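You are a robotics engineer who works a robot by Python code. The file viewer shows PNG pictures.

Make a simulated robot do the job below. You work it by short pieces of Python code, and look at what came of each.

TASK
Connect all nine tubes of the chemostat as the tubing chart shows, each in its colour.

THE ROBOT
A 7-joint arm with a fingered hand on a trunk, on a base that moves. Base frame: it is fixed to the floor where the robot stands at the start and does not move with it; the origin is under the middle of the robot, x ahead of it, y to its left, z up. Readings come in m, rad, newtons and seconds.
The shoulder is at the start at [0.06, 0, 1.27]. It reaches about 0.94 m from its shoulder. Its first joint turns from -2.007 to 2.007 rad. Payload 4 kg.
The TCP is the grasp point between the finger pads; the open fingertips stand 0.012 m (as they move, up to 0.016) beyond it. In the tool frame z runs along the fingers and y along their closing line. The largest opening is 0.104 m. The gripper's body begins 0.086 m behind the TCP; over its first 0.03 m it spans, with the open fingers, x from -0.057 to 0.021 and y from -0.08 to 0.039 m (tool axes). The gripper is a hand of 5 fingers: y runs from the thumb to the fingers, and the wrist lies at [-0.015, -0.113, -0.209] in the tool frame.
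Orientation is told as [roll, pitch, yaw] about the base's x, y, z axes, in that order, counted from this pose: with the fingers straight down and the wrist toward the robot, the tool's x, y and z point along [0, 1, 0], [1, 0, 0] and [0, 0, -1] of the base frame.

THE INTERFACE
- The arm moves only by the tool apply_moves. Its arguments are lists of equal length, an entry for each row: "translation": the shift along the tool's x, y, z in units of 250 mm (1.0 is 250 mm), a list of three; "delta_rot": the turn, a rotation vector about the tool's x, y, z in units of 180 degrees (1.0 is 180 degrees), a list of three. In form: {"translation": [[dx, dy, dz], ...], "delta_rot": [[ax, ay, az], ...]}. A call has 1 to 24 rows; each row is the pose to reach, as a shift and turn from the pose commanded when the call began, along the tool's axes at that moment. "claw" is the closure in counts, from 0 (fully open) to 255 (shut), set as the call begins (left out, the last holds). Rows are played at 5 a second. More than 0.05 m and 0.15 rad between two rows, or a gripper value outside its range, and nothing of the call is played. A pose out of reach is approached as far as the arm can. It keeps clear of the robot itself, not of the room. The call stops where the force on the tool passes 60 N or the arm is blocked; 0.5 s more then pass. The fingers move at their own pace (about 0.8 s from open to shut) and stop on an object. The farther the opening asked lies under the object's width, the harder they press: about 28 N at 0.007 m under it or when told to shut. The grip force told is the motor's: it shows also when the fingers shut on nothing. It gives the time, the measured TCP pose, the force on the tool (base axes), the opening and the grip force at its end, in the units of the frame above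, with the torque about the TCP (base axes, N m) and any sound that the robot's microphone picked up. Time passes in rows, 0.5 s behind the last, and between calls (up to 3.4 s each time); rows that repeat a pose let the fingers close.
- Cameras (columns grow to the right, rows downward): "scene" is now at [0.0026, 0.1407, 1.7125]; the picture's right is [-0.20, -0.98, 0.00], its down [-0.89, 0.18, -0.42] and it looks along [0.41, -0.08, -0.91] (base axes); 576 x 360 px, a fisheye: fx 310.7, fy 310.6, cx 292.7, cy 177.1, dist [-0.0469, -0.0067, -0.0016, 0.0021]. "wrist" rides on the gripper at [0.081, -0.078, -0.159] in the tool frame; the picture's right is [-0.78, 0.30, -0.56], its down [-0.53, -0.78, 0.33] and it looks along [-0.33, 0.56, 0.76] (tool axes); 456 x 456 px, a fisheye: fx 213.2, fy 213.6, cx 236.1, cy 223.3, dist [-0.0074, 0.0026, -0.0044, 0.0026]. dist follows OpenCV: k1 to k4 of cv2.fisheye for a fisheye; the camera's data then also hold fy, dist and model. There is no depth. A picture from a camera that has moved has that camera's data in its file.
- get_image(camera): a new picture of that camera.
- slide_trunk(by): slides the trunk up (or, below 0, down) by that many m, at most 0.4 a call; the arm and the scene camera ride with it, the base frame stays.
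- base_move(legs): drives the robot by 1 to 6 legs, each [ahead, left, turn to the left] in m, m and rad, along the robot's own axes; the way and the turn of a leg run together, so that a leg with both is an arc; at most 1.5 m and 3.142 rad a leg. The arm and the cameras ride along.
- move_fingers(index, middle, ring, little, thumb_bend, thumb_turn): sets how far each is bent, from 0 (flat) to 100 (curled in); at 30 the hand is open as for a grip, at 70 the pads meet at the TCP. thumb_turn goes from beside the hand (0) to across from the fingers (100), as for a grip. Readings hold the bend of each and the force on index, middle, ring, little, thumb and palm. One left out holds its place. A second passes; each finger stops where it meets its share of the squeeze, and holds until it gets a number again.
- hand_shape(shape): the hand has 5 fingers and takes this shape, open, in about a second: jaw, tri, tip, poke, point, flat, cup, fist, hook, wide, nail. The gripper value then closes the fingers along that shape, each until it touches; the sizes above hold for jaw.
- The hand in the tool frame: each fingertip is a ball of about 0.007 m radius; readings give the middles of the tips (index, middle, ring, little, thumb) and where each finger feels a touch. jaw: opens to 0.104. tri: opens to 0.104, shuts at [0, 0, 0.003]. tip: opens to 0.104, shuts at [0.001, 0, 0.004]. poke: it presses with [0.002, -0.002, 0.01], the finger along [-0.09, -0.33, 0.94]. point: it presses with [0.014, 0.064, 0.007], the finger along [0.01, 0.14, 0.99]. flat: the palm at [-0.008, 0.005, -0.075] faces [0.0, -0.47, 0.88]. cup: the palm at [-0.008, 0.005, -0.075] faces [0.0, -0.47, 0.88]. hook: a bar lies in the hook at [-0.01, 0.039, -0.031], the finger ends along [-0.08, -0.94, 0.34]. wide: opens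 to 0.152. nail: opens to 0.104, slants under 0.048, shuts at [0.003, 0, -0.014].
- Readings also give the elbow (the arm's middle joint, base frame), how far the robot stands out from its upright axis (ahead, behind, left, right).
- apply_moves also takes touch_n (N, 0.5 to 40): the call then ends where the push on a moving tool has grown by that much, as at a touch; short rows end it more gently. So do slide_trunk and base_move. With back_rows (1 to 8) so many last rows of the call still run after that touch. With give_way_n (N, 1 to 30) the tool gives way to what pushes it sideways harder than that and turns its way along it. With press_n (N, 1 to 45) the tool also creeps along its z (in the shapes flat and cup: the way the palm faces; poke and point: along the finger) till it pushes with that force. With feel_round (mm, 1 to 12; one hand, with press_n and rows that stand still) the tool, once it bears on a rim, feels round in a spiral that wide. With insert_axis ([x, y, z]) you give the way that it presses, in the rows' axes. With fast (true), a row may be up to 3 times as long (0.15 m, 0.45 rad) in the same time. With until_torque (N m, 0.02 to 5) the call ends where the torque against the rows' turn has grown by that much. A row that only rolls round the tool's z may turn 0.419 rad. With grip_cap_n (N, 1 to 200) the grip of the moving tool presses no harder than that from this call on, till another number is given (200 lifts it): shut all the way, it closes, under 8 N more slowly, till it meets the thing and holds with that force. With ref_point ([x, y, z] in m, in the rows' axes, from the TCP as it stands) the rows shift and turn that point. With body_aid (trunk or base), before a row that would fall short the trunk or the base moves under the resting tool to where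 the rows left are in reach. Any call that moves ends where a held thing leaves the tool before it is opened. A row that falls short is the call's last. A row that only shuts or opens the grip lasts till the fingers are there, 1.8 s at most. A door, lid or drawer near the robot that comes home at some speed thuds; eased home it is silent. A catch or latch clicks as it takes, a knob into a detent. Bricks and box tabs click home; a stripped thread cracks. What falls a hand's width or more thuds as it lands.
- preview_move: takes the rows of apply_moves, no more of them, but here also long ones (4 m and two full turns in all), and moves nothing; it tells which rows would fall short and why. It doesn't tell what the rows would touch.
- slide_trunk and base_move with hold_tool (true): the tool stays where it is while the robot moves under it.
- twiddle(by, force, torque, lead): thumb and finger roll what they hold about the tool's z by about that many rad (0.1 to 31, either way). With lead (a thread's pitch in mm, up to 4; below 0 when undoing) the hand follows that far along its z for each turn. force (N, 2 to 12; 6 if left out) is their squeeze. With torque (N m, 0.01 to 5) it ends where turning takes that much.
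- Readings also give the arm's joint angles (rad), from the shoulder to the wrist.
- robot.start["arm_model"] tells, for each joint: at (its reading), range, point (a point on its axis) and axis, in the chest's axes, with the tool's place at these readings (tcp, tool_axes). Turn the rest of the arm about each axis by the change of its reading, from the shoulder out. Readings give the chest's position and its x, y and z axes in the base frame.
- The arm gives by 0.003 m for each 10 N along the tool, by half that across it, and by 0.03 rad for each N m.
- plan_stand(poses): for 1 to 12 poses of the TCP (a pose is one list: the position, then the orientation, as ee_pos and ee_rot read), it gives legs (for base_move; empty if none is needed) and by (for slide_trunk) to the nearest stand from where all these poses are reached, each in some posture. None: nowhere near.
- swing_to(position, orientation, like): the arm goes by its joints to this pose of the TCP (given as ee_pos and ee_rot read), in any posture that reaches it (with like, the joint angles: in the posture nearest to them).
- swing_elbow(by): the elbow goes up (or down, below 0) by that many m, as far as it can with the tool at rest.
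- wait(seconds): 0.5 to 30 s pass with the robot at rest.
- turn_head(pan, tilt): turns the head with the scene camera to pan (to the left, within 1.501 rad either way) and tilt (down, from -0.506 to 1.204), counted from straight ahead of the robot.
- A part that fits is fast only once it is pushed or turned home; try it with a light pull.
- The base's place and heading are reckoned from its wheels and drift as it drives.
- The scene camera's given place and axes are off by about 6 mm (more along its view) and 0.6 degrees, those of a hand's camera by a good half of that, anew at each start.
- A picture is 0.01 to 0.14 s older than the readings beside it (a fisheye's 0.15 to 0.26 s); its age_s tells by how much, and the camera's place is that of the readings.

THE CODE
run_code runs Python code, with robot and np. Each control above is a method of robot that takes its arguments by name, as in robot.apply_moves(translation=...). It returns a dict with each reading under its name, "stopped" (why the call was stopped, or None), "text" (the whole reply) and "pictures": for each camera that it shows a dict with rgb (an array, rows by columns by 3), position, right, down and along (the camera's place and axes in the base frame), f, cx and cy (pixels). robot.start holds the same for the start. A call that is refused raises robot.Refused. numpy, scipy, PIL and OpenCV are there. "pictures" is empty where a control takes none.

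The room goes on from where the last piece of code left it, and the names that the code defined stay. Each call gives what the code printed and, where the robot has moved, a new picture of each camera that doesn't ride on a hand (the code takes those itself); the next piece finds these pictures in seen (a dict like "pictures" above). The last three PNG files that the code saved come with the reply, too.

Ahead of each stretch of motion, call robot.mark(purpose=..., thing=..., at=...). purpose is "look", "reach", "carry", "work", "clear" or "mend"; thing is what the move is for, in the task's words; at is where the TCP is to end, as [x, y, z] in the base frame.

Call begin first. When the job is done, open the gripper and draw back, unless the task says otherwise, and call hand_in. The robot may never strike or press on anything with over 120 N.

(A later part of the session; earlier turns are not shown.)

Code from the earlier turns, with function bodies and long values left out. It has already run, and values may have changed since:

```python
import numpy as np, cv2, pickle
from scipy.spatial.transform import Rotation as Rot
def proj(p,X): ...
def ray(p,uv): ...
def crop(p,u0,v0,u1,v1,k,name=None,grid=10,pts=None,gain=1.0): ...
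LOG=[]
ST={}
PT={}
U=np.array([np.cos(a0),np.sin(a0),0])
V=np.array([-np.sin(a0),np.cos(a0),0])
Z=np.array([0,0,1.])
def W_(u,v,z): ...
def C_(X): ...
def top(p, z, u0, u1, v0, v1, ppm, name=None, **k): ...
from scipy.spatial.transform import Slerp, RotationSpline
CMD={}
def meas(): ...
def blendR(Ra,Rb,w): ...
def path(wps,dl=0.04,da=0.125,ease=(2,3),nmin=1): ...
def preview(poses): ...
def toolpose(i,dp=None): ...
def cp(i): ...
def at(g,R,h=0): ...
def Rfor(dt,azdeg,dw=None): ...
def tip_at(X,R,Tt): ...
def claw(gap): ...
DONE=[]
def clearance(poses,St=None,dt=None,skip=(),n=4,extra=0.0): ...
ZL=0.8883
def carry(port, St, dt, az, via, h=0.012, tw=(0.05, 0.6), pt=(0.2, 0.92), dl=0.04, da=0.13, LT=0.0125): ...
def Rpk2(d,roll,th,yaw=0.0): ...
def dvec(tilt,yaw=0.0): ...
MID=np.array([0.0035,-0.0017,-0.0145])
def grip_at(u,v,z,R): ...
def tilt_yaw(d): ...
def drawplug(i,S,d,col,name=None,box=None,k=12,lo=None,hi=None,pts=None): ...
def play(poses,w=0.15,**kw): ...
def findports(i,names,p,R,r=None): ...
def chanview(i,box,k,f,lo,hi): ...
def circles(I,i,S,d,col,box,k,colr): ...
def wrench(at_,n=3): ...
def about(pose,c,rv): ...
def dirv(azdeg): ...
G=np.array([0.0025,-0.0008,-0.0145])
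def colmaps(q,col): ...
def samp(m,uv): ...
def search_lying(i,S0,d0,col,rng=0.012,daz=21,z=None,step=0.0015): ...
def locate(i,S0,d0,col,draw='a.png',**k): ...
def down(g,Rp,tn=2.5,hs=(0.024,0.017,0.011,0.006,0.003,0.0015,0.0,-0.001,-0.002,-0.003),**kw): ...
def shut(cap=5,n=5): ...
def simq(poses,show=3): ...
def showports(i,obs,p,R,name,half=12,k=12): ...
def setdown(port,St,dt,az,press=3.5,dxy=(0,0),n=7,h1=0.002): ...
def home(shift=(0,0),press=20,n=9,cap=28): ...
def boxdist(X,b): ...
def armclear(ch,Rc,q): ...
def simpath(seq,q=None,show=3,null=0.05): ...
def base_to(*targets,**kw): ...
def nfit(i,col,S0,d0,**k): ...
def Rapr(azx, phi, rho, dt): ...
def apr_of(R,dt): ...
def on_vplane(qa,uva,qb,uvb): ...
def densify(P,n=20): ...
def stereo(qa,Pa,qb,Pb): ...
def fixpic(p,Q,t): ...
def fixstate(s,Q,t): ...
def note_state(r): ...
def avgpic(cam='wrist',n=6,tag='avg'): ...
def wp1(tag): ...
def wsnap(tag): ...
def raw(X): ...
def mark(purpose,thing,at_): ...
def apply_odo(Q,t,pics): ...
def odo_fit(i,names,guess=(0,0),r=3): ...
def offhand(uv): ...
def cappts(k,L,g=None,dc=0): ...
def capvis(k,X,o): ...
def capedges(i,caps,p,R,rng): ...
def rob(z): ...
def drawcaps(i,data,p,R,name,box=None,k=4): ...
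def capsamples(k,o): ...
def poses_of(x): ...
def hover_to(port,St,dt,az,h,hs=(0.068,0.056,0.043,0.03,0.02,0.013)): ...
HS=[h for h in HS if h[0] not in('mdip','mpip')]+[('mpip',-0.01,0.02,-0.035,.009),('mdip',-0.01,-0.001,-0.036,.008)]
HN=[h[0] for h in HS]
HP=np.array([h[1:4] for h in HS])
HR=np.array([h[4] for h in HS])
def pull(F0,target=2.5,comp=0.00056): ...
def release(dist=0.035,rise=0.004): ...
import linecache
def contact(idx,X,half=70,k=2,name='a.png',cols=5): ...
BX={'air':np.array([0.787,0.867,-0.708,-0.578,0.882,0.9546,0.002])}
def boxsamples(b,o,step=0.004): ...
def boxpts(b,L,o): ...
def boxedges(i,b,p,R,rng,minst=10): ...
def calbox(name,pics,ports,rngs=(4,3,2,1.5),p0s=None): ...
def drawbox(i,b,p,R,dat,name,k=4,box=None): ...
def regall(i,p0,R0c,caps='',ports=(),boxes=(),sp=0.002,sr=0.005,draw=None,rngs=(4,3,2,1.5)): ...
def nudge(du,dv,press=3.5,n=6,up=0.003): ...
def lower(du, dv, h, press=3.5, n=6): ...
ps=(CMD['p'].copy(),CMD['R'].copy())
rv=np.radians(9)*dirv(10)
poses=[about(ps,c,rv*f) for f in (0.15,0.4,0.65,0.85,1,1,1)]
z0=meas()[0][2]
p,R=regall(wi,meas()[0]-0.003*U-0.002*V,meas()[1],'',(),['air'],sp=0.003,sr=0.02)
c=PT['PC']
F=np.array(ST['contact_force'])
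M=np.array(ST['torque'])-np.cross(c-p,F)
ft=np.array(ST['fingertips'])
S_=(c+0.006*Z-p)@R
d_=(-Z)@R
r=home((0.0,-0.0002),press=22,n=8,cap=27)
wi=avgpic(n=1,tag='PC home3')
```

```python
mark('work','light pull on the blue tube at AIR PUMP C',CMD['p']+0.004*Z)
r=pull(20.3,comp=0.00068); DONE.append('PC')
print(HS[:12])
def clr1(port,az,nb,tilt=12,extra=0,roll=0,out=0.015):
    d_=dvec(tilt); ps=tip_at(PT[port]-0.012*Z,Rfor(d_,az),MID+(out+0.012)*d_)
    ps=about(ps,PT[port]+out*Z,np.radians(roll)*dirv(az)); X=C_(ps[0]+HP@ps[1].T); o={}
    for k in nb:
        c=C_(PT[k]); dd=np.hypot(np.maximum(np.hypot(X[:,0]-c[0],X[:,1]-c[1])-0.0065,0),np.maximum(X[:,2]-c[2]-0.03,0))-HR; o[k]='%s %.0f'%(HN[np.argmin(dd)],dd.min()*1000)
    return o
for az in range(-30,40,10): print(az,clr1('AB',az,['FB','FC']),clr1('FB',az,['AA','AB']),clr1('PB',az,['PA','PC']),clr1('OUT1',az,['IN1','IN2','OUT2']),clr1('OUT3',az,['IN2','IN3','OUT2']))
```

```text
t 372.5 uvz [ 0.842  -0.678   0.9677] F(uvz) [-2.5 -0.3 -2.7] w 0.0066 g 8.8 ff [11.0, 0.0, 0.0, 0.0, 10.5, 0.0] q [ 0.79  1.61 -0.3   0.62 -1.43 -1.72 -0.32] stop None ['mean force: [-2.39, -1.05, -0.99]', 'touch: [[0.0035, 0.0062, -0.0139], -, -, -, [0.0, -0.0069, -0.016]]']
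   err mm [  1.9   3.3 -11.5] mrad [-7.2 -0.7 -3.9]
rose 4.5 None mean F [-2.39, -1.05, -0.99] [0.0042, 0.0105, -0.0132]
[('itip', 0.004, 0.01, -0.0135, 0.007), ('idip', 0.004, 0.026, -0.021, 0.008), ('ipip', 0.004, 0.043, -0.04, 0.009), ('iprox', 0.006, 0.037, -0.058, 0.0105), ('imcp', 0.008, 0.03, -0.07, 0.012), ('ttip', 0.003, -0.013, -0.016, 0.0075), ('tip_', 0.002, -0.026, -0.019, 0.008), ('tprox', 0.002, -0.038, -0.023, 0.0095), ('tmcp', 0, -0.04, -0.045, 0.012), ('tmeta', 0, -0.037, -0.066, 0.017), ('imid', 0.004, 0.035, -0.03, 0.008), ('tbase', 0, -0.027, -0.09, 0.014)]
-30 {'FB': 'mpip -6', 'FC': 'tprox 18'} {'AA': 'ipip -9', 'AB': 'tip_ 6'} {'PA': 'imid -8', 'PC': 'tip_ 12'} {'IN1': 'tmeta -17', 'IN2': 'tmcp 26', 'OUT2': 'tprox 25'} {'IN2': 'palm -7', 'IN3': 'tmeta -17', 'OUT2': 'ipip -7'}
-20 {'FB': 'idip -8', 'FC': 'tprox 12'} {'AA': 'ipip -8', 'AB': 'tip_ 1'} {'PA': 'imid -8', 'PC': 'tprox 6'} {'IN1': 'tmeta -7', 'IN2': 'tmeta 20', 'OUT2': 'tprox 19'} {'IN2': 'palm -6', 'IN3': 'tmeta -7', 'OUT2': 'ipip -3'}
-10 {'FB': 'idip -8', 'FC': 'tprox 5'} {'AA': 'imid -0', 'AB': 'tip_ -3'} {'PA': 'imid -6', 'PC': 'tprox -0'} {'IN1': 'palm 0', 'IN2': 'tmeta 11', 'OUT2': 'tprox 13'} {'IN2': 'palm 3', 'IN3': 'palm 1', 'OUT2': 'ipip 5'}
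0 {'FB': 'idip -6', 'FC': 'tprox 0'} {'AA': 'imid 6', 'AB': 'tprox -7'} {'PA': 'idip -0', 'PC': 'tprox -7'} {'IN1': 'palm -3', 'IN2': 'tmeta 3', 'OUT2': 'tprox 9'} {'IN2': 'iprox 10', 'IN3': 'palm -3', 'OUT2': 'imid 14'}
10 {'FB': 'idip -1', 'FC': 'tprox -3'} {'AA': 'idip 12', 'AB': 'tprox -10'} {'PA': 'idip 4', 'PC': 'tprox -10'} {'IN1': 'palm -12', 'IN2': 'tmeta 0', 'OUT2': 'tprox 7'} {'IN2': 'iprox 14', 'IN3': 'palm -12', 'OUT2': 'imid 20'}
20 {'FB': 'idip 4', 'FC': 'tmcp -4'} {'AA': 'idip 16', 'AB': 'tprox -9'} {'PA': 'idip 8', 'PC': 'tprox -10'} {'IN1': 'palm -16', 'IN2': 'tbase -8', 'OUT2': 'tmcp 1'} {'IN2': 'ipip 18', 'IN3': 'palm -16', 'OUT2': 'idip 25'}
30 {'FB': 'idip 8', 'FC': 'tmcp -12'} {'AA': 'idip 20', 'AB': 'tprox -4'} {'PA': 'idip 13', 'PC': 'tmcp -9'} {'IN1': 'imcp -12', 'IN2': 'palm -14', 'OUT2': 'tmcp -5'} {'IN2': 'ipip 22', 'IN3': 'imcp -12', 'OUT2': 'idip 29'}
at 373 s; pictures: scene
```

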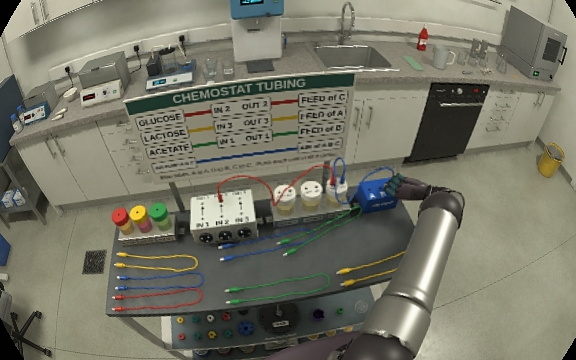

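```python
si=avgpic('scene',4)
top(cp(si),ZL,0.52,0.82,-0.45,0.32,1800,'a.png',grid=0.02,gain=1.3)
S=W_(0.554,0.255,ZL); d=dirv(90)
S,d=locate(si,S,d,'r',draw=None,mask=False,rng=0.008,daz=9)
Rp=Rpk2(d,-2,16); g=S-0.015*d; hov=at(g,Rp,0.028)
p0,R0c=CMD['p'].copy(),CMD['R'].copy(); back=-R0c[:,2]
wps=[(p0+0.04*back+0.008*Z,R0c),grip_at(0.70,-0.58,1.03,blendR(R0c,Rp,0.15)),grip_at(0.62,-0.15,1.03,blendR(R0c,Rp,0.65)),grip_at(0.56,0.19,0.97,blendR(R0c,Rp,0.98)),hov]
poses=path(wps,dl=0.045,da=0.13); print(len(poses)); clearance(poses[2:]); q=simq(poses,4); preview(poses)
ch=np.array(ST['chest position']); Rc=np.array(ST['chest axes']).T
def lerp(a,b,n=10):
    sl=Slerp([0,1],Rot.from_matrix([a[1],b[1]])); return [(ch,a[0]+(b[0]-a[0])*t,sl(t).as_matrix()) for t in np.linspace(0,1,n)[1:]]
def insp(port,az,h=0.03,tl=12): return tip_at(PT[port]+h*Z,Rfor(dvec(tl),az),MID+0.027*dvec(tl))
simpath(lerp(hov,insp('GLU',0))+lerp(insp('GLU',0),hov)+lerp(hov,insp('IN2',0)),q=q,show=4);
```

```text
search score 1.23
lying S [0.5527 0.2546 0.8883] az 89.2 el 0.0 cost 0.36
27
clearance: ['table/itip row24 27mm', 'air/tprox row0 49mm', 'plug PC/ttip row0 59mm', 'vC/itip row4 115mm']
0 [ 0.81  1.57 -0.28  0.68 -1.46 -1.74 -0.34] e 0.0000 elbow [ 0.5  -0.6   1.23]
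4 [ 0.83  1.1  -0.18  1.57 -1.59 -1.62 -0.56] e 0.0000 elbow [ 0.47 -0.58  1.39]
8 [ 0.72  0.84  0.02  2.22 -1.25 -1.3  -0.62] e 0.0000 elbow [ 0.46 -0.52  1.46]
12 [ 0.39  0.78  0.41  2.5  -0.33 -1.16 -0.7 ] e 0.0000 elbow [ 0.49 -0.44  1.48]
16 [-0.07  0.83  0.76  2.32  0.6  -1.13 -0.7 ] e 0.0000 elbow [ 0.52 -0.33  1.47]
20 [-0.41  1.04  0.87  1.88  1.06 -1.13 -0.72] e 0.0000 elbow [ 0.53 -0.23  1.41]
24 [-0.71  1.33  0.87  1.35  1.19 -1.11 -0.76] e 0.0000 elbow [ 0.51 -0.13  1.32]
26 [-0.76  1.4   0.85  1.24  1.19 -1.09 -0.77] e 0.0000 elbow [ 0.5  -0.11  1.29]
24 rows; every row is in reach
fingertips at the last pose, as now bent (base frame): [[0.437, 0.435, 0.919], [0.433, 0.407, 0.96], [0.437, 0.39, 0.961], [0.441, 0.377, 0.962], [0.418, 0.422, 0.92]]
0 [-0.79  1.37  0.79  1.19  1.18 -1.1  -0.99] e 0.0000 elbow [ 0.5  -0.11  1.3 ] cart 0.185
4 [-0.82  1.29  0.52  1.1   0.96 -0.97 -1.67] e 0.0000 elbow [ 0.48 -0.1   1.33] cart 0.176
8 [-0.76  1.25  0.19  1.03  0.37 -0.6  -1.91] e 0.0000 elbow [ 0.49 -0.12  1.34] cart 0.182
12 [-0.86  1.28  0.45  1.1   1.01 -0.94 -1.65] e 0.0000 elbow [ 0.47 -0.1   1.33] cart 0.176
16 [-0.83  1.34  0.7   1.19  1.25 -1.05 -0.97] e 0.0000 elbow [ 0.48 -0.1   1.31] cart 0.185
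20 [-0.72  1.14  0.51  1.59  1.   -1.05 -1.03] e 0.0000 elbow [ 0.49 -0.14  1.38] cart 0.174
24 [-0.58  0.99  0.09  1.92  0.2  -1.11 -1.17] e 0.0000 elbow [ 0.5  -0.19  1.42] cart 0.148
26 [-0.45  1.   -0.16  1.92 -0.31 -1.22 -1.24] e 0.0000 elbow [ 0.52 -0.22  1.42] cart 0.148
at 373 s; pictures: scene, a.png
```

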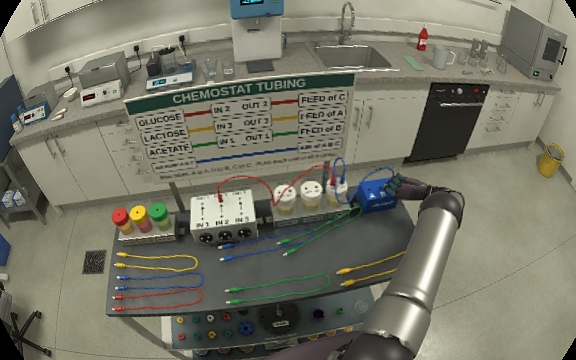

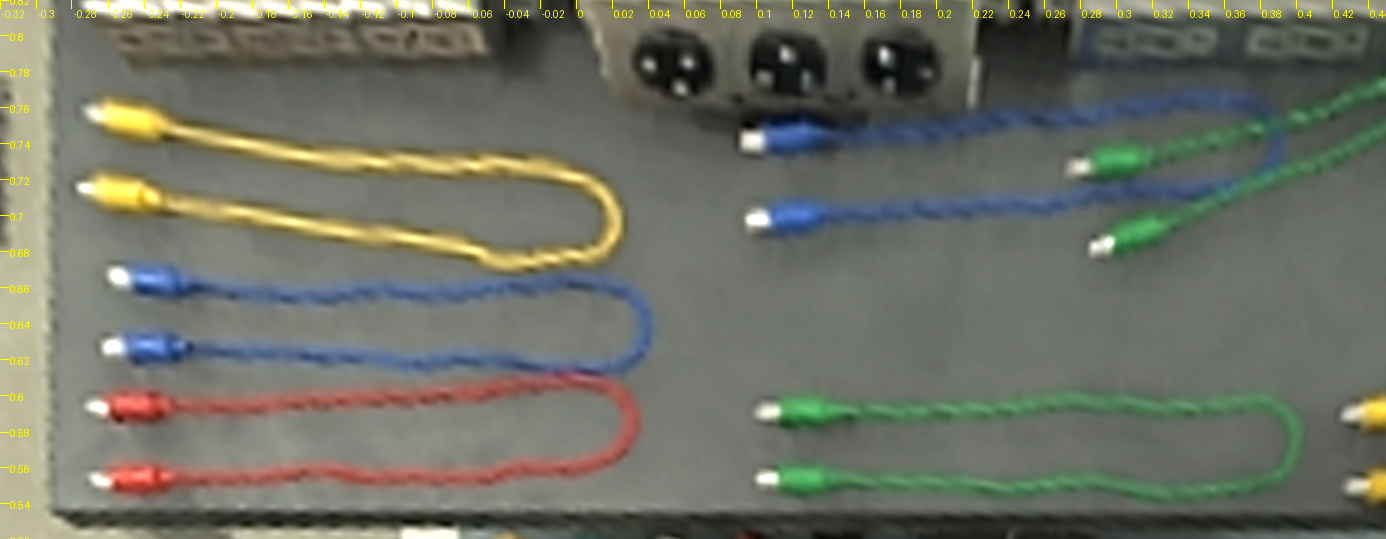

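```python
for roll in (-2,3):
    Rp=Rpk2(d,roll,16); print(roll,C_(np.array([[0,0.0175,0],[0,-0.0175,0]])@Rp.T)*1000)
Rp=Rpk2(d,3,16); g=S-0.015*d; hov=at(g-0.002*U,Rp,0.028)
mark('clear','blue tube at AIR PUMP C',CMD['p']-0.04*CMD['R'][:,2])
R0c=CMD['R'].copy()
wps=release(0.04,0.008)+[grip_at(0.70,-0.58,1.03,blendR(R0c,Rp,0.15)),grip_at(0.63,-0.15,1.03,blendR(R0c,Rp,0.65)),grip_at(0.56,0.19,0.97,blendR(R0c,Rp,0.98)),hov]
poses=path(wps,dl=0.047,da=0.14,ease=(2,2)); print(len(poses))
if len(poses)>24:
    k=len(poses)-24; k=max(k,4); first,poses=poses[:k],poses[k:]; r=play(first,w=0)
mark('reach','red tube, front plug',at(g,Rp)[0])
r=play(poses,w=0.8,claw=claw(0.019))
wi=avgpic(n=2,tag='hover r1b'); print(ST['fingertips'])
S,d=locate(wi,S,d,'r',rng=0.009,daz=12)
crop(cp(wi),0,0,456,456,2.2,'w.png',grid=50,gain=1.1)
```

```text
-2 [[ 17.4878  -0.2304   0.6107]
 [-17.4878   0.2304  -0.6107]]
3 [[ 17.4745  -0.2302  -0.9159]
 [-17.4745   0.2302   0.9159]]
t 373.5 uvz [ 0.8426 -0.6777  0.9679] F(uvz) [-0.4  0.6  0. ] w 0.0235 g 0.0 ff [0.0, 0.0, 0.0, 0.0, 0.1, 0.0] q [ 0.79  1.61 -0.29  0.62 -1.42 -1.72 -0.32] stop None []
   err mm [0.6 0.3 1.8] mrad [ 4.9 -0.5 -0.6]
25
t 375.0 uvz [ 0.739  -0.6297  1.0184] F(uvz) [ 0.2 -0.1  0.6] w 0.0218 g 0.0 ff [0.0, 0.0, 0.0, 0.1, 0.0, 0.0] q [ 0.77  1.2  -0.3   1.39 -1.52 -1.74 -0.54] stop None []
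   err mm [-0.6 -0.1 -0.5] mrad [ 5.3 -2.5  1.8]
t 380.3 uvz [0.5469 0.2406 0.9051] F(uvz) [ 0.2 -0.3 -0.2] w 0.0184 g 0.0 ff [0.1, 0.0, 0.0, 0.0, 0.0, 0.1] q [-0.86  1.26  0.6   1.27  1.47 -0.88 -0.76] stop None []
   err mm [-3.7 -0.6  3.5] mrad [ 2.8 -2.5  1.7]
[[0.0029, 0.0173, -0.0131], [-0.0084, -0.0036, -0.047], [-0.0253, -0.0065, -0.0545], [-0.0361, -0.0084, -0.0607], [0.0021, -0.0162, -0.0157]]
search score 1.49
lying S [0.5536 0.2557 0.8881] az 91.9 el -1.1 cost 0.31
at 380 s; pictures: scene, a.png, w.png
```

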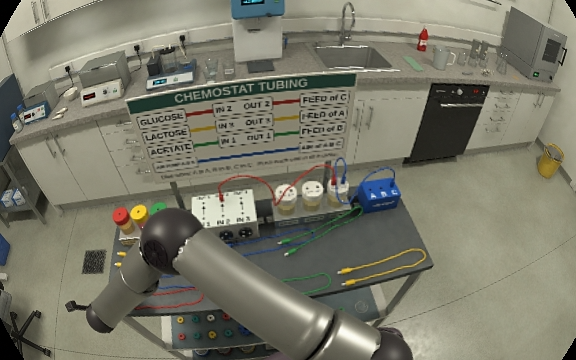

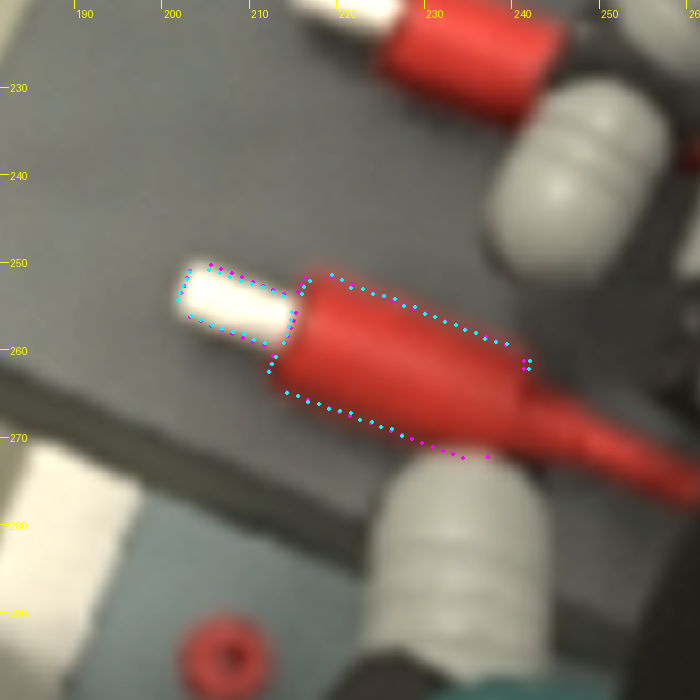

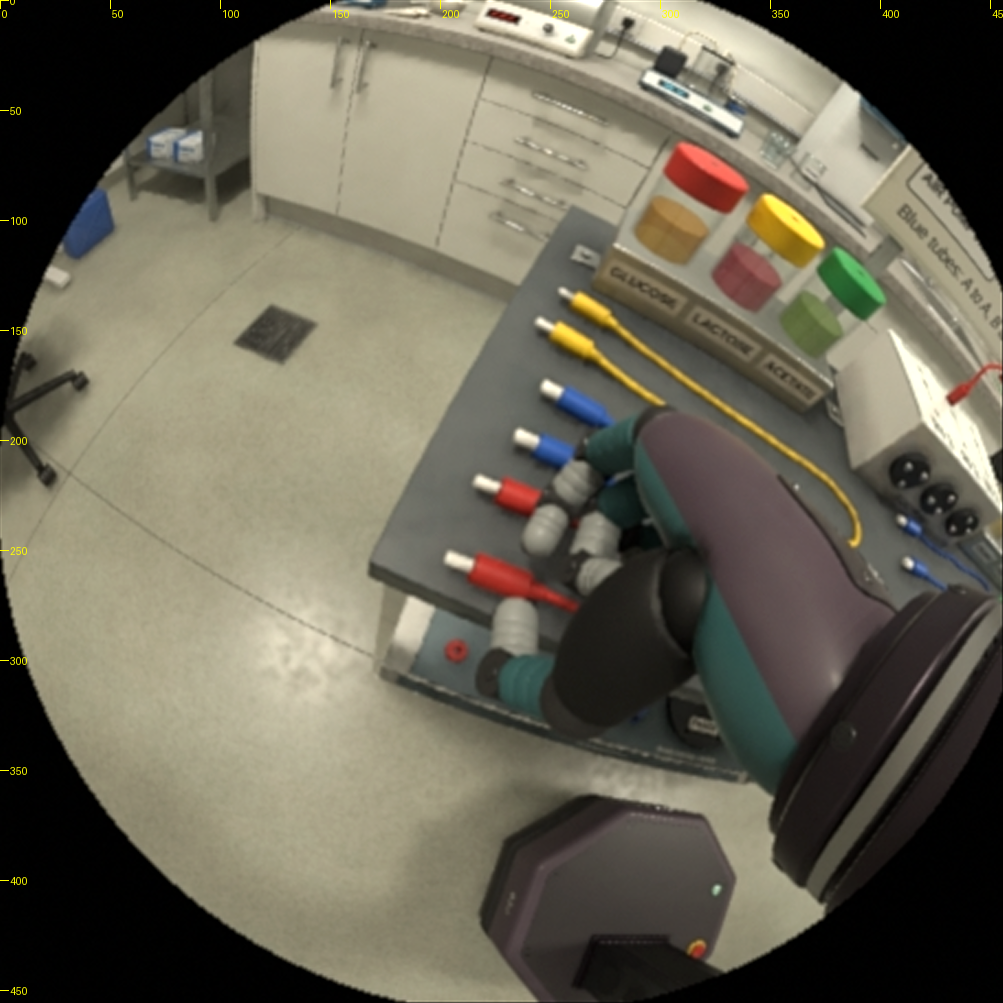

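```python
def pick(wi,S,d,col,thing,th=16,roll=-2,yc=0.0,rake=0.0,yaw=0.0,back=0.015,cap=5,hs=(0.024,0.017,0.011,0.007,0.0045,0.002,0.0,-0.001,-0.002,-0.003)):
    p,R=toolpose(wi)[:2]; CMD['p']=p.copy(); CMD['R']=blendR(CMD['R'],R,0.5)
    Rp=Rpk2(d,roll,th,yaw); ey=Rp[:,1]*[1,1,0]; ey/=np.linalg.norm(ey)
    g=S-back*d+yc*ey; g[2]=0.8888; mark('reach',thing,at(g-rake*ey,Rp)[0])
    R0c=CMD['R'].copy(); h0=CMD['p']+R0c@G-g; poses=[]
    for h in [h for h in hs if h<h0[2]-0.002]:
        f=float(np.clip((h0[2]-h)/max(h0[2]-0.015,0.004),0,1)); poses.append(at(g+(1-f)*h0*[1,1,0]-rake*ey*np.clip((0.007-h)/0.0065,0,1),blendR(R0c,Rp,f),h))
    r=play(poses,touch_n=2.5,w=0); p,R=meas(); off=C_(p+R@G-g+rake*ey); print('pinch centre off goal mm',np.round(off*1000,1),r.get('touch'))
    if off[2]>0.0028: print('TOO HIGH, not closing'); return None
    r=shut(cap); i=avgpic(n=2,tag='shut '+thing)
    dt0=dvec(th,-2); St,dt=nfit(i,col,MID+back*dt0,dt0,tilt=th+1,sth=0.02); drawplug(i,St,dt,col,'b.png',k=12); return i,St,dt
res=pick(wi,S,d,'r','red tube, front plug',th=17,roll=-6,yc=-0.003)
if res: wi,St,dt=res
crop(cp(wp1('x')),100,120,340,360,4,'w.png',grid=50,gain=1.1)
```

```text
t 383.2 uvz [0.5537 0.2418 0.8746] F(uvz) [0.7 0.6 1.3] w 0.0184 g 0.1 ff [0.0, 0.1, 0.1, 0.0, 0.7, 0.0] q [-0.94  1.33  0.5   1.26  1.27 -0.89 -0.58] stop stopped in row 10: the force on the tool changed by as much as was asked; the commanded pose now lies on the row's line, as far along as the tool got ['touch: [-, -, -, -, [-0.0007, -0.013, -0.0071]]', "stopped in row 10: the force on the tool changed by as much as was asked; the commanded pose now lies on the row's line, as far along as the tool got"]
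pinch centre off goal mm [ 0.3 -0.8  0.2] [None, None, None, None, [-0.0007, -0.013, -0.0071]]
t 385.4 uvz [0.5543 0.2423 0.8743] F(uvz) [ 0.2 -1.4  3.8] w 0.0092 g 4.7 ff [5.3, 0.0, 0.0, 0.0, 4.7, 0.0] q [-0.94  1.33  0.5   1.26  1.27 -0.89 -0.58] stop None ['mean force: [0.31, -0.08, 3.44]', 'touch: [[0.003, 0.0056, -0.0114], -, -, -, [0.0018, -0.0081, -0.0132]]']
[0.0043, 0.0115, -0.0137] [0.0035, -0.0134, -0.0163] [[0.003, 0.0056, -0.0114], None, None, None, [0.0018, -0.0081, -0.0132]]
S [ 0.0177 -0.003  -0.0096] d [ 0.9416 -0.0185  0.3361] tilt 19.6 yaw -1.1 out 14.9 mm off 0.5 y -1.7 gap 25.0 line 6.0 shear 1.8 cost 0.44
at 385 s; pictures: scene, b.png, w.png
```

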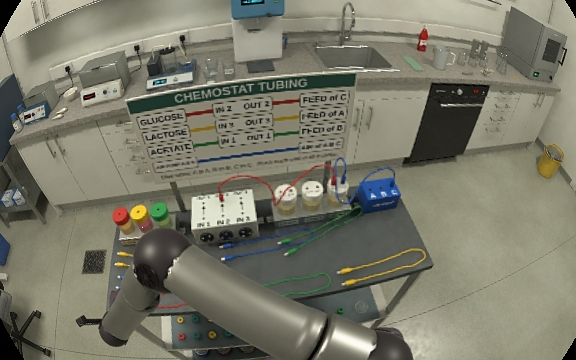

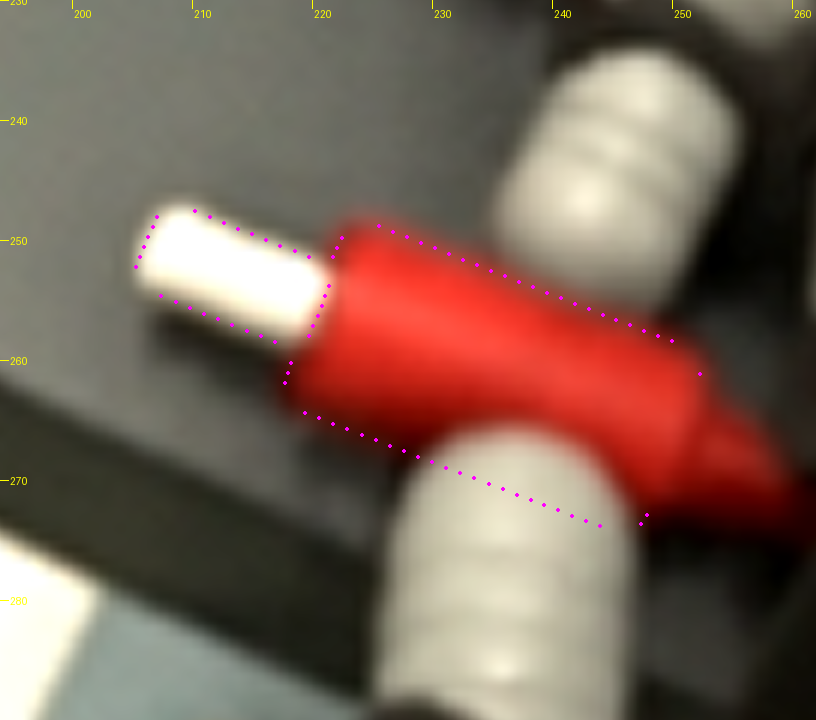

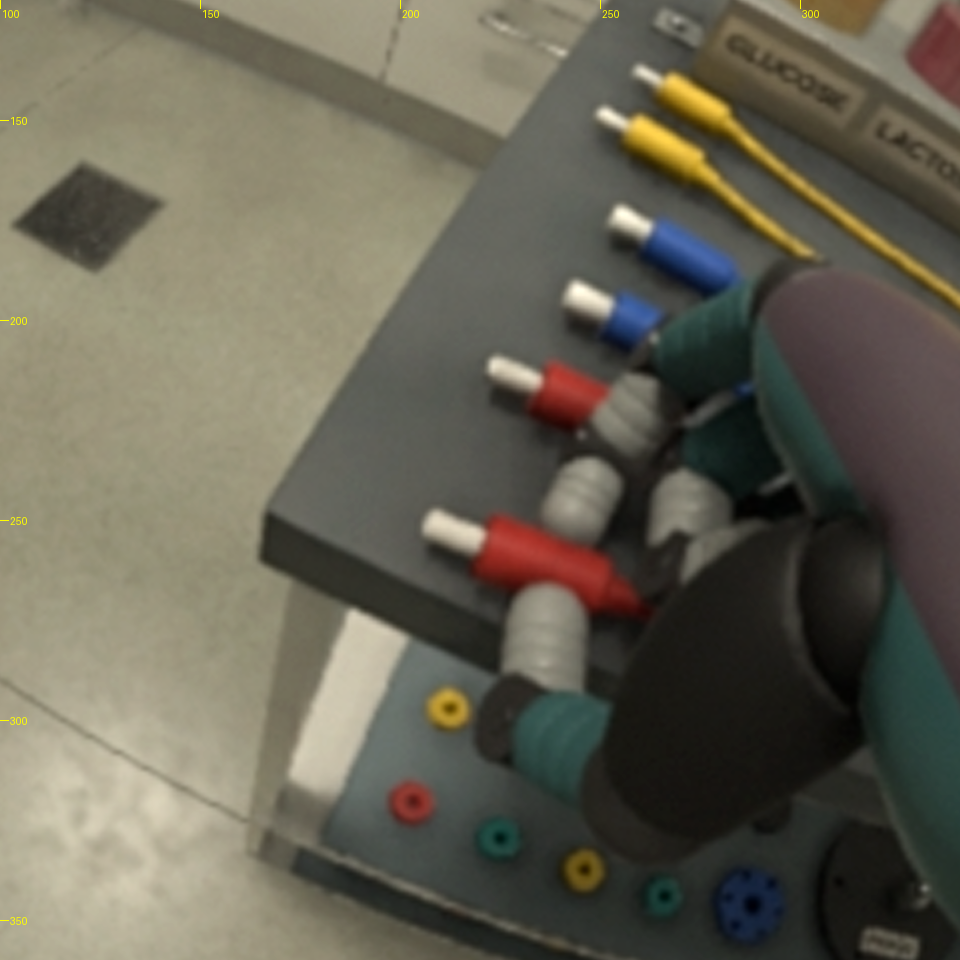

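```python
dt_=dvec(16,-3); St_=MID+0.015*dt_
via=[(0.1,0.555,0.24,0.905),(0.3,0.57,0.15,0.98),(0.6,0.64,-0.06,1.04),(0.82,0.75,-0.12,1.05)]
poses=carry('IN2',St_,dt_,0,via,h=0.04,tw=(0.1,0.75),pt=(0.15,0.88),dl=0.04,da=0.135)
print(len(poses)); cl=clearance(poses[3:],St,dt,n=4); r=preview(poses)
if cl>0.008 and 'every row' in r['text']:
    mark('carry','red tube to IN 2',poses[-1][0]-0.052*Z)
    r=play(poses,claw=255,grip_cap_n=13,w=0.7)
    wi=avgpic(n=3,tag='IN2 high')
    St,dt=nfit(wi,'r',St_,dt_,sth=0.06)
    drawplug(wi,St,dt,'r','b.png',k=12)
    p,R=CMD['p'].copy(),CMD['R'].copy()
    obs=findports(wi,['IN1','IN2','IN3','OUT1','OUT3'],p,R)
    showports(wi,obs,p,R,'a.png')
    crop(cp(wi),0,0,456,456,2.2,'w.png',grid=50,gain=1.1)
```

```text
pitch 91 twist -78
22
clearance: ['pump/plugtip row18 40mm', 'plug OUT2/plugtip row18 49mm', 'table/tip_ row0 84mm', 'chart/itip row18 86mm']
22 rows; every row is in reach
fingertips at the last pose, as now bent (base frame): [[0.789, 0.197, 1.036], [0.759, 0.169, 1.059], [0.757, 0.166, 1.077], [0.756, 0.164, 1.088], [0.795, 0.174, 1.036]]
t 390.3 uvz [ 0.8163 -0.1198  1.0361] F(uvz) [-0.3  0.9 -0.5] w 0.0065 g 6.2 ff [5.9, 0.0, 0.1, 0.0, 5.6, 0.0] q [-0.88  1.13 -0.69  1.93 -0.2  -1.28 -0.71] stop None ['touch: [[0.002, 0.005, -0.0113], -, -, -, [0.0013, -0.0075, -0.0115]]']
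   err mm [2.  0.9 0.2] mrad [-1.8  1.   1.9]
S [ 0.0184 -0.0031 -0.0091] d [0.9523 0.0813 0.2942] tilt 17.2 yaw 4.7 out 15.5 mm off 0.8 y -2.8 gap 22.1 line 6.8 shear 2.3 cost 0.46
at 391 s; pictures: scene, b.png, a.png, w.png
```

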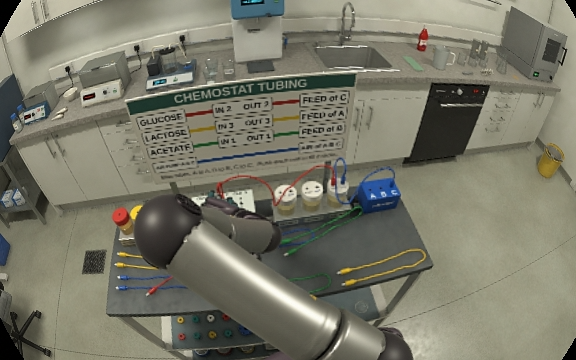

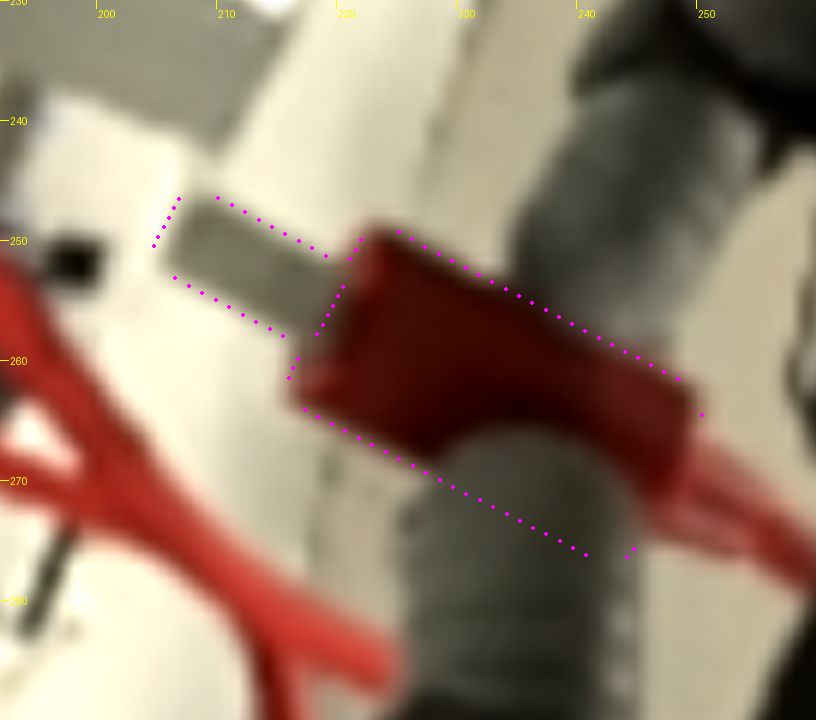

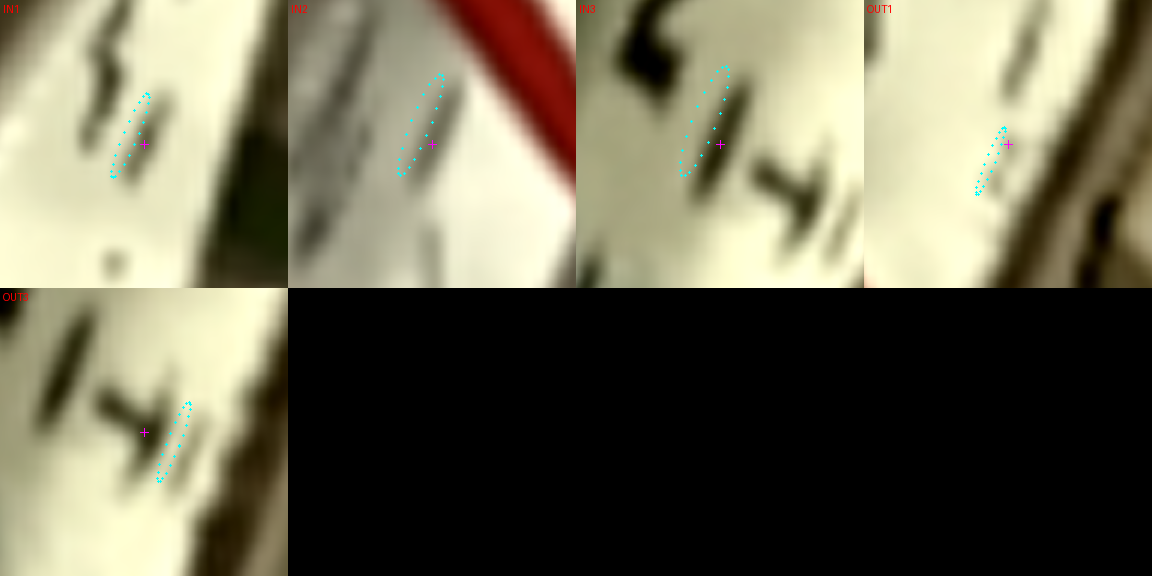

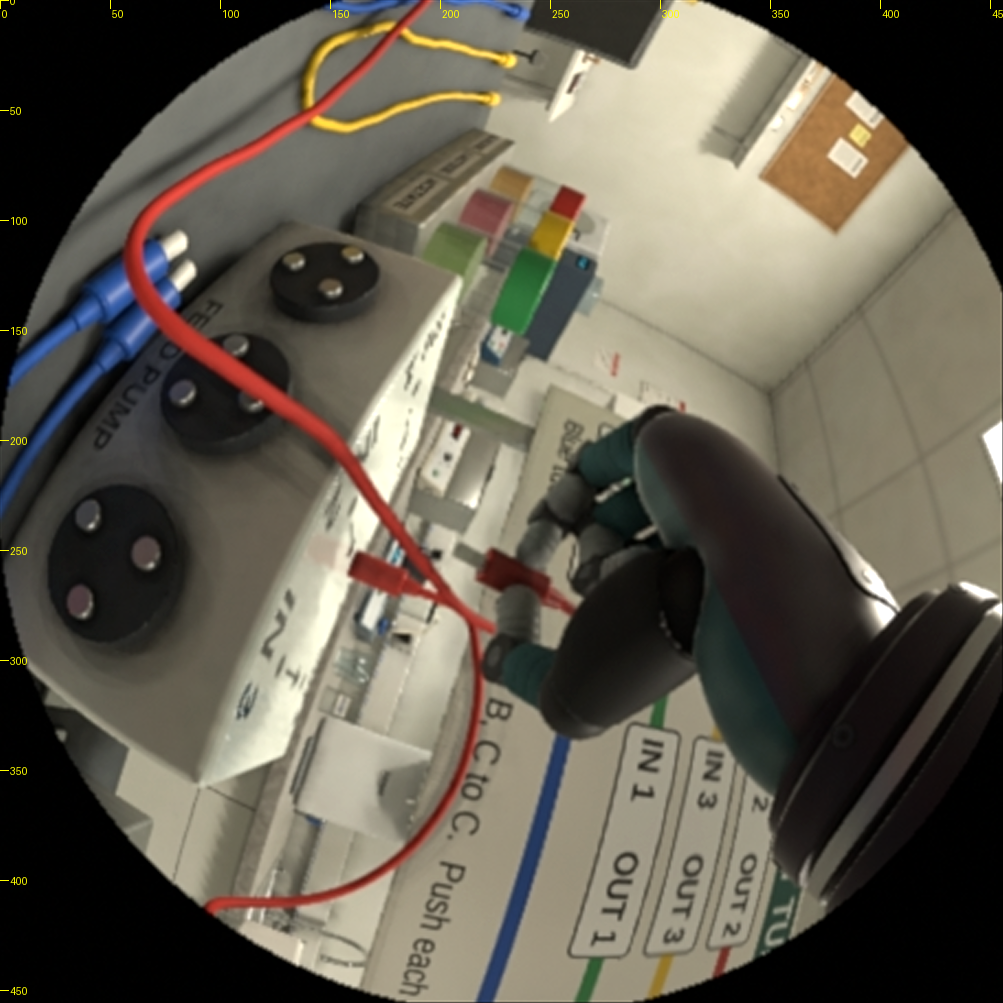

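```python
def tubedepth(i,pts,col,dia=0.005):
    q=cp(i); im=q.get('rgbf',q['rgb'].astype(np.float32)); pts=np.array(pts,float); out=[]
    for j,uv in enumerate(pts):
        t=pts[min(j+1,len(pts)-1)]-pts[max(j-1,0)]; t/=np.linalg.norm(t); n=np.array([-t[1],t[0]]); ts=np.arange(-10,10,0.1)
        P=uv+ts[:,None]*n; v=np.mean([cv2.remap(im,(P+k*t)[None,:,0].astype(np.float32),(P+k*t)[None,:,1].astype(np.float32),cv2.INTER_CUBIC)[0] for k in(-1,0,1)],0)
        ch={'r':1,'g':0,'b':0,'y':2}[col]; sat={'r':v[:,0]-v[:,1],'g':v[:,1]-v[:,0],'b':v[:,2]-v[:,0],'y':v[:,0]-v[:,2]}[col]
        k=np.argmax(sat*np.exp(-(ts/8)**2)); g=np.linalg.norm(np.gradient(cv2.GaussianBlur(v,(1,9),3),axis=0),axis=1)
        a=k-8-np.argmax(g[max(k-55,0):k-7][::-1]); b_=k+8+np.argmax(g[k+8:k+55])
        ra,rb=ray(q,P[a])[0],ray(q,P[b_])[0]; dist=dia/np.linalg.norm(ra-rb); X=np.array(q['position'])+dist*(ra+rb)/2; out.append(X)
        print(uv,'w %.1f px'%((b_-a)*0.1),'dist %.3f'%dist,np.round(C_(X),3))
    return np.array(out)
tubedepth(wi,[(217,300),(217,320),(212,345),(197,380)],'r')
tubedepth(wi,[(194,260),(185,246),(172,228),(160,211),(140,192),(115,177),(90,160),(68,135),(63,110),(80,87),(110,70),(140,52),(170,27)],'r')
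si=avgpic('scene',3); crop(cp(si),100,150,330,330,5,'s.png',grid=50,gain=1.1)
cands=[]
for i,l in enumerate(LOG):
    if l['cam']!='wrist': continue
    q=cp(i); o=np.array(q['position']); uv=proj(q,np.array([PT[k] for k in('IN1','IN2','IN3')])); dist=np.linalg.norm(PT['IN2']-o)
    if dist<0.42 and offhand(uv).sum()>=2: cands.append(i)
print(cands)
sel=cands if len(cands)<=20 else [cands[int(x)] for x in np.linspace(0,len(cands)-1,20)]
contact(sel,PT['IN2'],half=140,k=1)
```

```text
[217. 300.] w 4.3 px dist 0.253 [ 0.892 -0.137  1.047]
[217. 320.] w 3.1 px dist 0.356 [ 0.994 -0.149  1.075]
[212. 345.] w 3.6 px dist 0.313 [ 0.953 -0.191  1.069]
[197. 380.] w 4.4 px dist 0.265 [ 0.905 -0.237  1.049]
[194. 260.] w 5.9 px dist 0.181 [ 0.818 -0.126  1.004]
[185. 246.] w 6.5 px dist 0.164 [ 0.8   -0.126  0.993]
[172. 228.] w 6.7 px dist 0.160 [ 0.792 -0.121  0.979]
[160. 211.] w 7.5 px dist 0.144 [ 0.772 -0.121  0.97 ]
[140. 192.] w 7.9 px dist 0.139 [ 0.761 -0.12   0.954]
[115. 177.] w 9.5 px dist 0.119 [ 0.738 -0.131  0.946]
[ 90. 160.] w 9.6 px dist 0.120 [ 0.73  -0.132  0.931]
[ 68. 135.] w 8.8 px dist 0.131 [ 0.724 -0.128  0.91 ]
[ 63. 110.] w 7.8 px dist 0.137 [ 0.713 -0.121  0.9  ]
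[80. 87.] w 5.2 px dist 0.202 [ 0.733 -0.07   0.858]
[110.  70.] w 4.6 px dist 0.229 [ 0.734 -0.03   0.858]
[140.  52.] w 3.7 px dist 0.284 [0.736 0.036 0.847]
[170.  27.] w 5.2 px dist 0.206 [ 0.687 -0.01   0.904]
[10, 12, 14, 16, 18, 24, 26, 28, 30, 32, 34, 36, 38, 40, 42, 44, 46, 48, 50, 52, 54, 56, 58, 60, 62, 64, 66, 68, 76, 78, 80, 82, 84, 86, 89, 90, 91, 96, 105, 107, 109, 111, 113, 115, 116, 118, 120, 122, 123, 127, 129, 130, 131, 132, 133, 134, 135, 136, 137, 138, 139, 144, 145, 154, 199]
at 391 s; pictures: s.png, a.png
```

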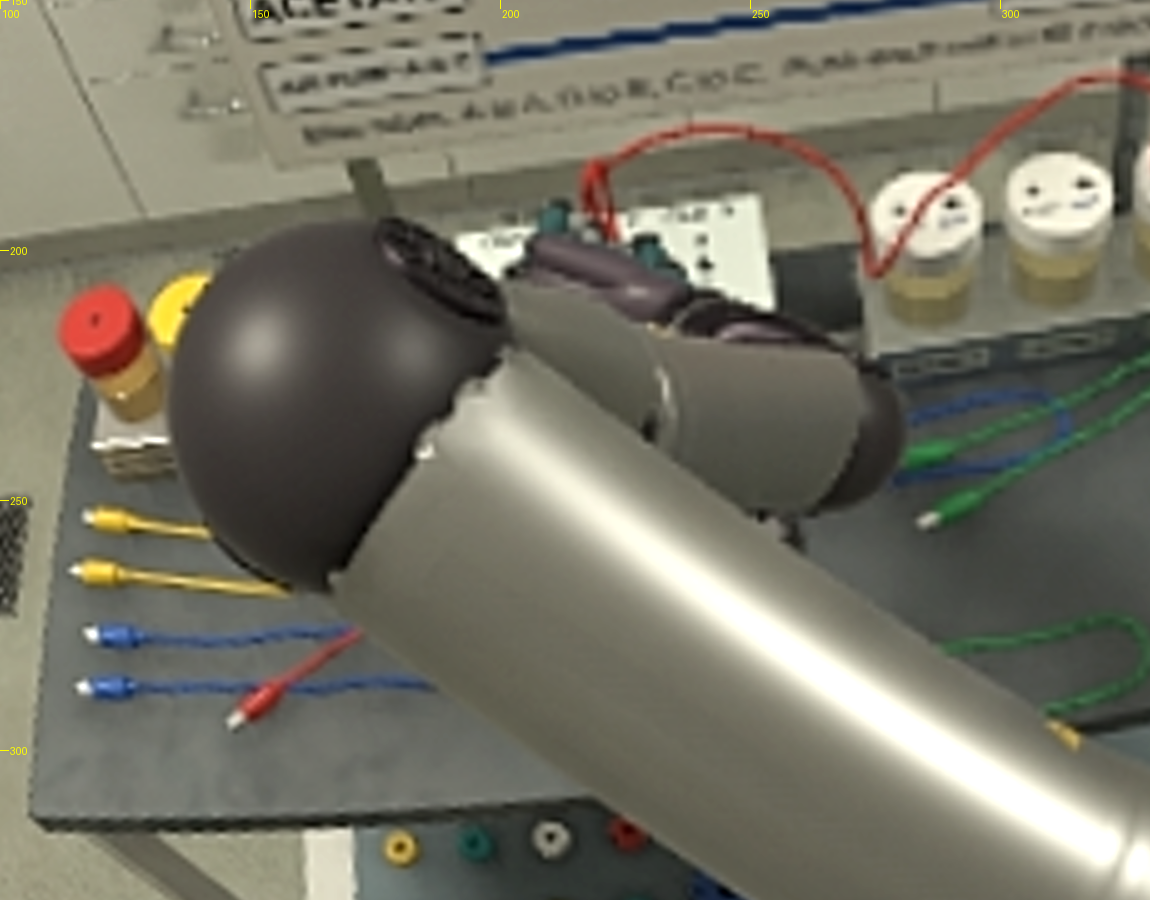

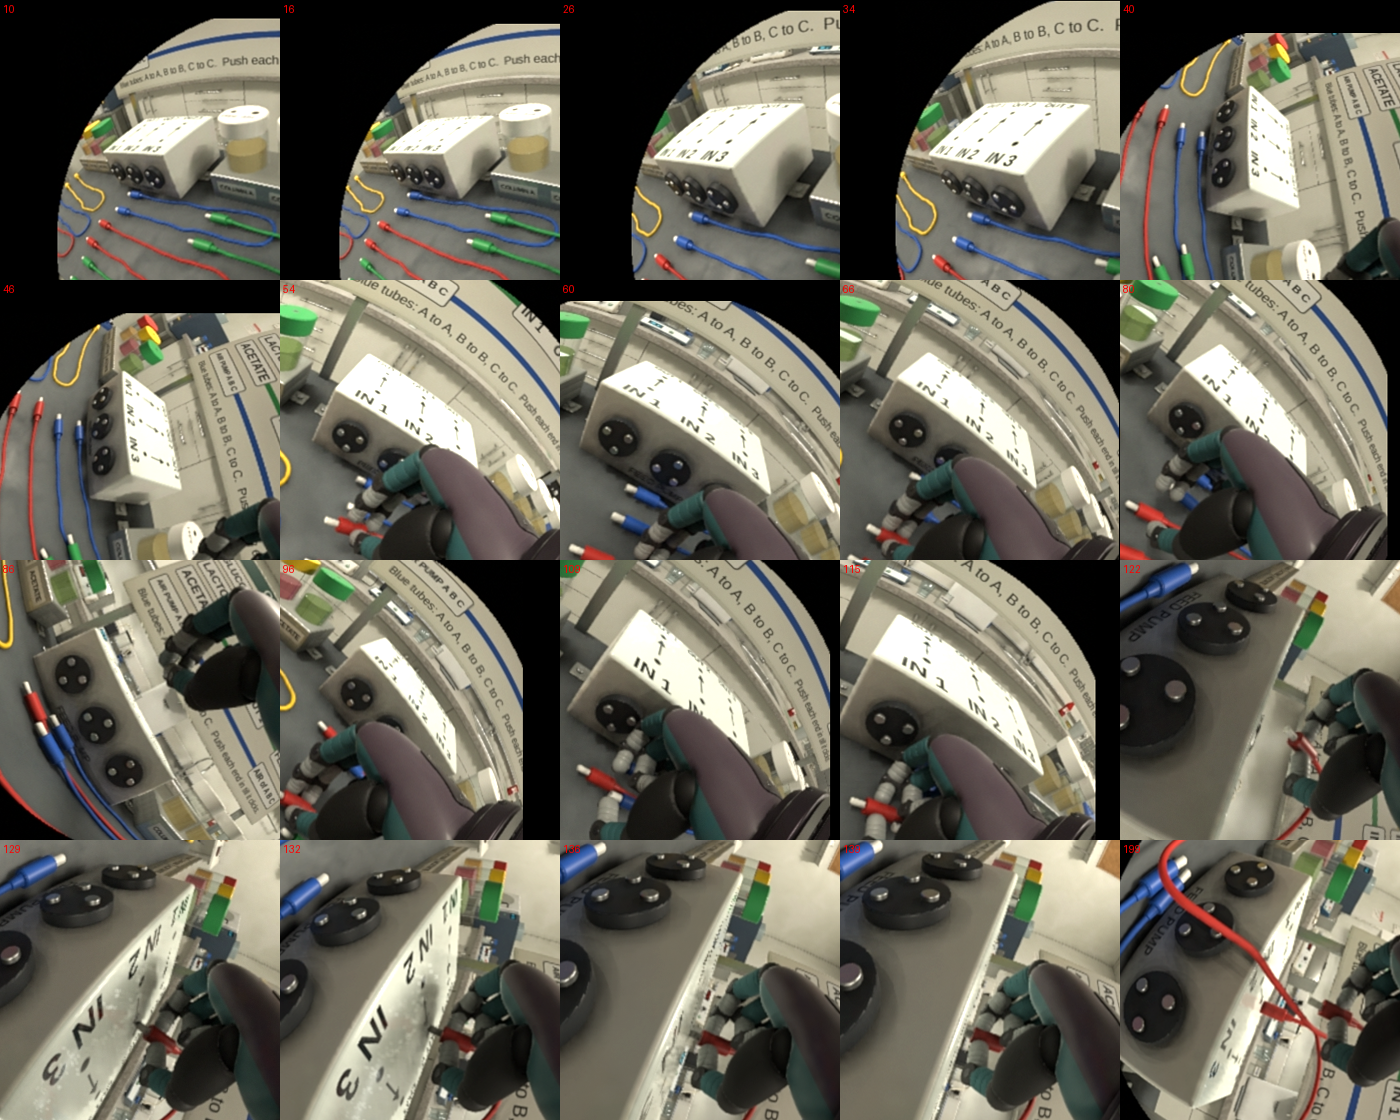

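```python
BX['pump']=np.array([0.766,0.893,-0.222,-0.022,0.882,0.9688,0.003])
I3=('IN1','IN2','IN3')
pics=[16,26,34,46,54,66,86,115,129,132,199]
b,ps,dat=calbox('pump',pics,{16:('IN3',),26:('IN2','IN3'),34:I3,46:I3,54:('IN1','IN2'),66:('IN1','IN2'),115:('IN1','IN2'),129:('IN2','IN3'),132:('IN2','IN3'),199:I3},rngs=(5,4,3,2,1.5))
drawbox(199,b,*ps[-1],dat[-1],'a.png',k=3.5); drawbox(34,b,*ps[2],dat[2],'b.png',k=5)
print('vs CMD',C_(ps[-1][0]-CMD['p'])*1000,C_(Rot.from_matrix(ps[-1][1]@CMD['R'].T).as_rotvec())*1000)
regall(wi,CMD['p'],CMD['R'],'',I3);
```

```text
box [ 0.7638  0.895  -0.222  -0.0223  0.882   0.9687  0.0034] sd [0.23 0.39 0.19 0.21 0.1  0.16 0.46] cost 0.36097144486361926
16 [-0.9 -2.   1.2] [-2.6 -0.2  1.9] 107 {'IN3': [-0.0, -0.0]}
26 [ 1.1 -0.8  0.6] [-1.7 -0.1  0.1] 98 {'IN2': [0.1, -0.0], 'IN3': [0.0, 0.1]}
34 [ 0.3  0.3 -0.4] [-1.2 -3.2  0.3] 99 {'IN1': [-0.1, -0.0], 'IN2': [0.1, -0.0], 'IN3': [-0.0, 0.2]}
46 [-0.2  0.5  0.4] [-1.9 -0.4  2.4] 95 {'IN1': [0.2, 0.1], 'IN2': [0.0, 0.1], 'IN3': [-0.1, -0.0]}
54 [ 0.  -0.2 -0.7] [-1.1 -0.1  6.2] 113 {'IN1': [0.1, 0.0], 'IN2': [-0.0, 0.1]}
66 [ 0.5 -1.2 -2.1] [1.6 0.3 6.4] 123 {'IN1': [0.2, -0.0], 'IN2': [0.0, 0.1]}
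86 [ 8.1 -3.2 -1.2] [ -1.  -34.2   0. ] 119 {}
115 [-1.3 -0.4 -1.3] [ 1.7 -1.8 10.3] 127 {'IN1': [0.1, -0.2], 'IN2': [-0.1, -0.1]}
129 [ 0.5  1.4 -1. ] [ 1.7 -1.5  6.2] 103 {'IN2': [-0.0, -0.0], 'IN3': [0.0, 0.0]}
132 [-1.3  1.6 -1.9] [ 0.2 -0.8  5.8] 111 {'IN2': [0.1, -0.8], 'IN3': [-0.9, 1.4]}
199 [ 0.1  0.4 -1.4] [-0.  -3.2  4.1] 125 {'IN1': [-0.0, 0.3], 'IN2': [0.3, -0.4], 'IN3': [-0.1, -0.2]}
vs CMD [ 0.304   0.8402 -1.3428] [-0.1253 -2.7576  4.1727]
regall shift [ 0.4  0.8 -1.3] mrad [ 0.3 -0.3 -2.2] sd [0.52 0.37 0.18] cost 0.18 n 12 {'IN1': [-0.1, 0.1], 'IN2': [0.1, -0.2], 'IN3': [-0.1, 0.0]}
at 391 s; pictures: a.png, b.png
```

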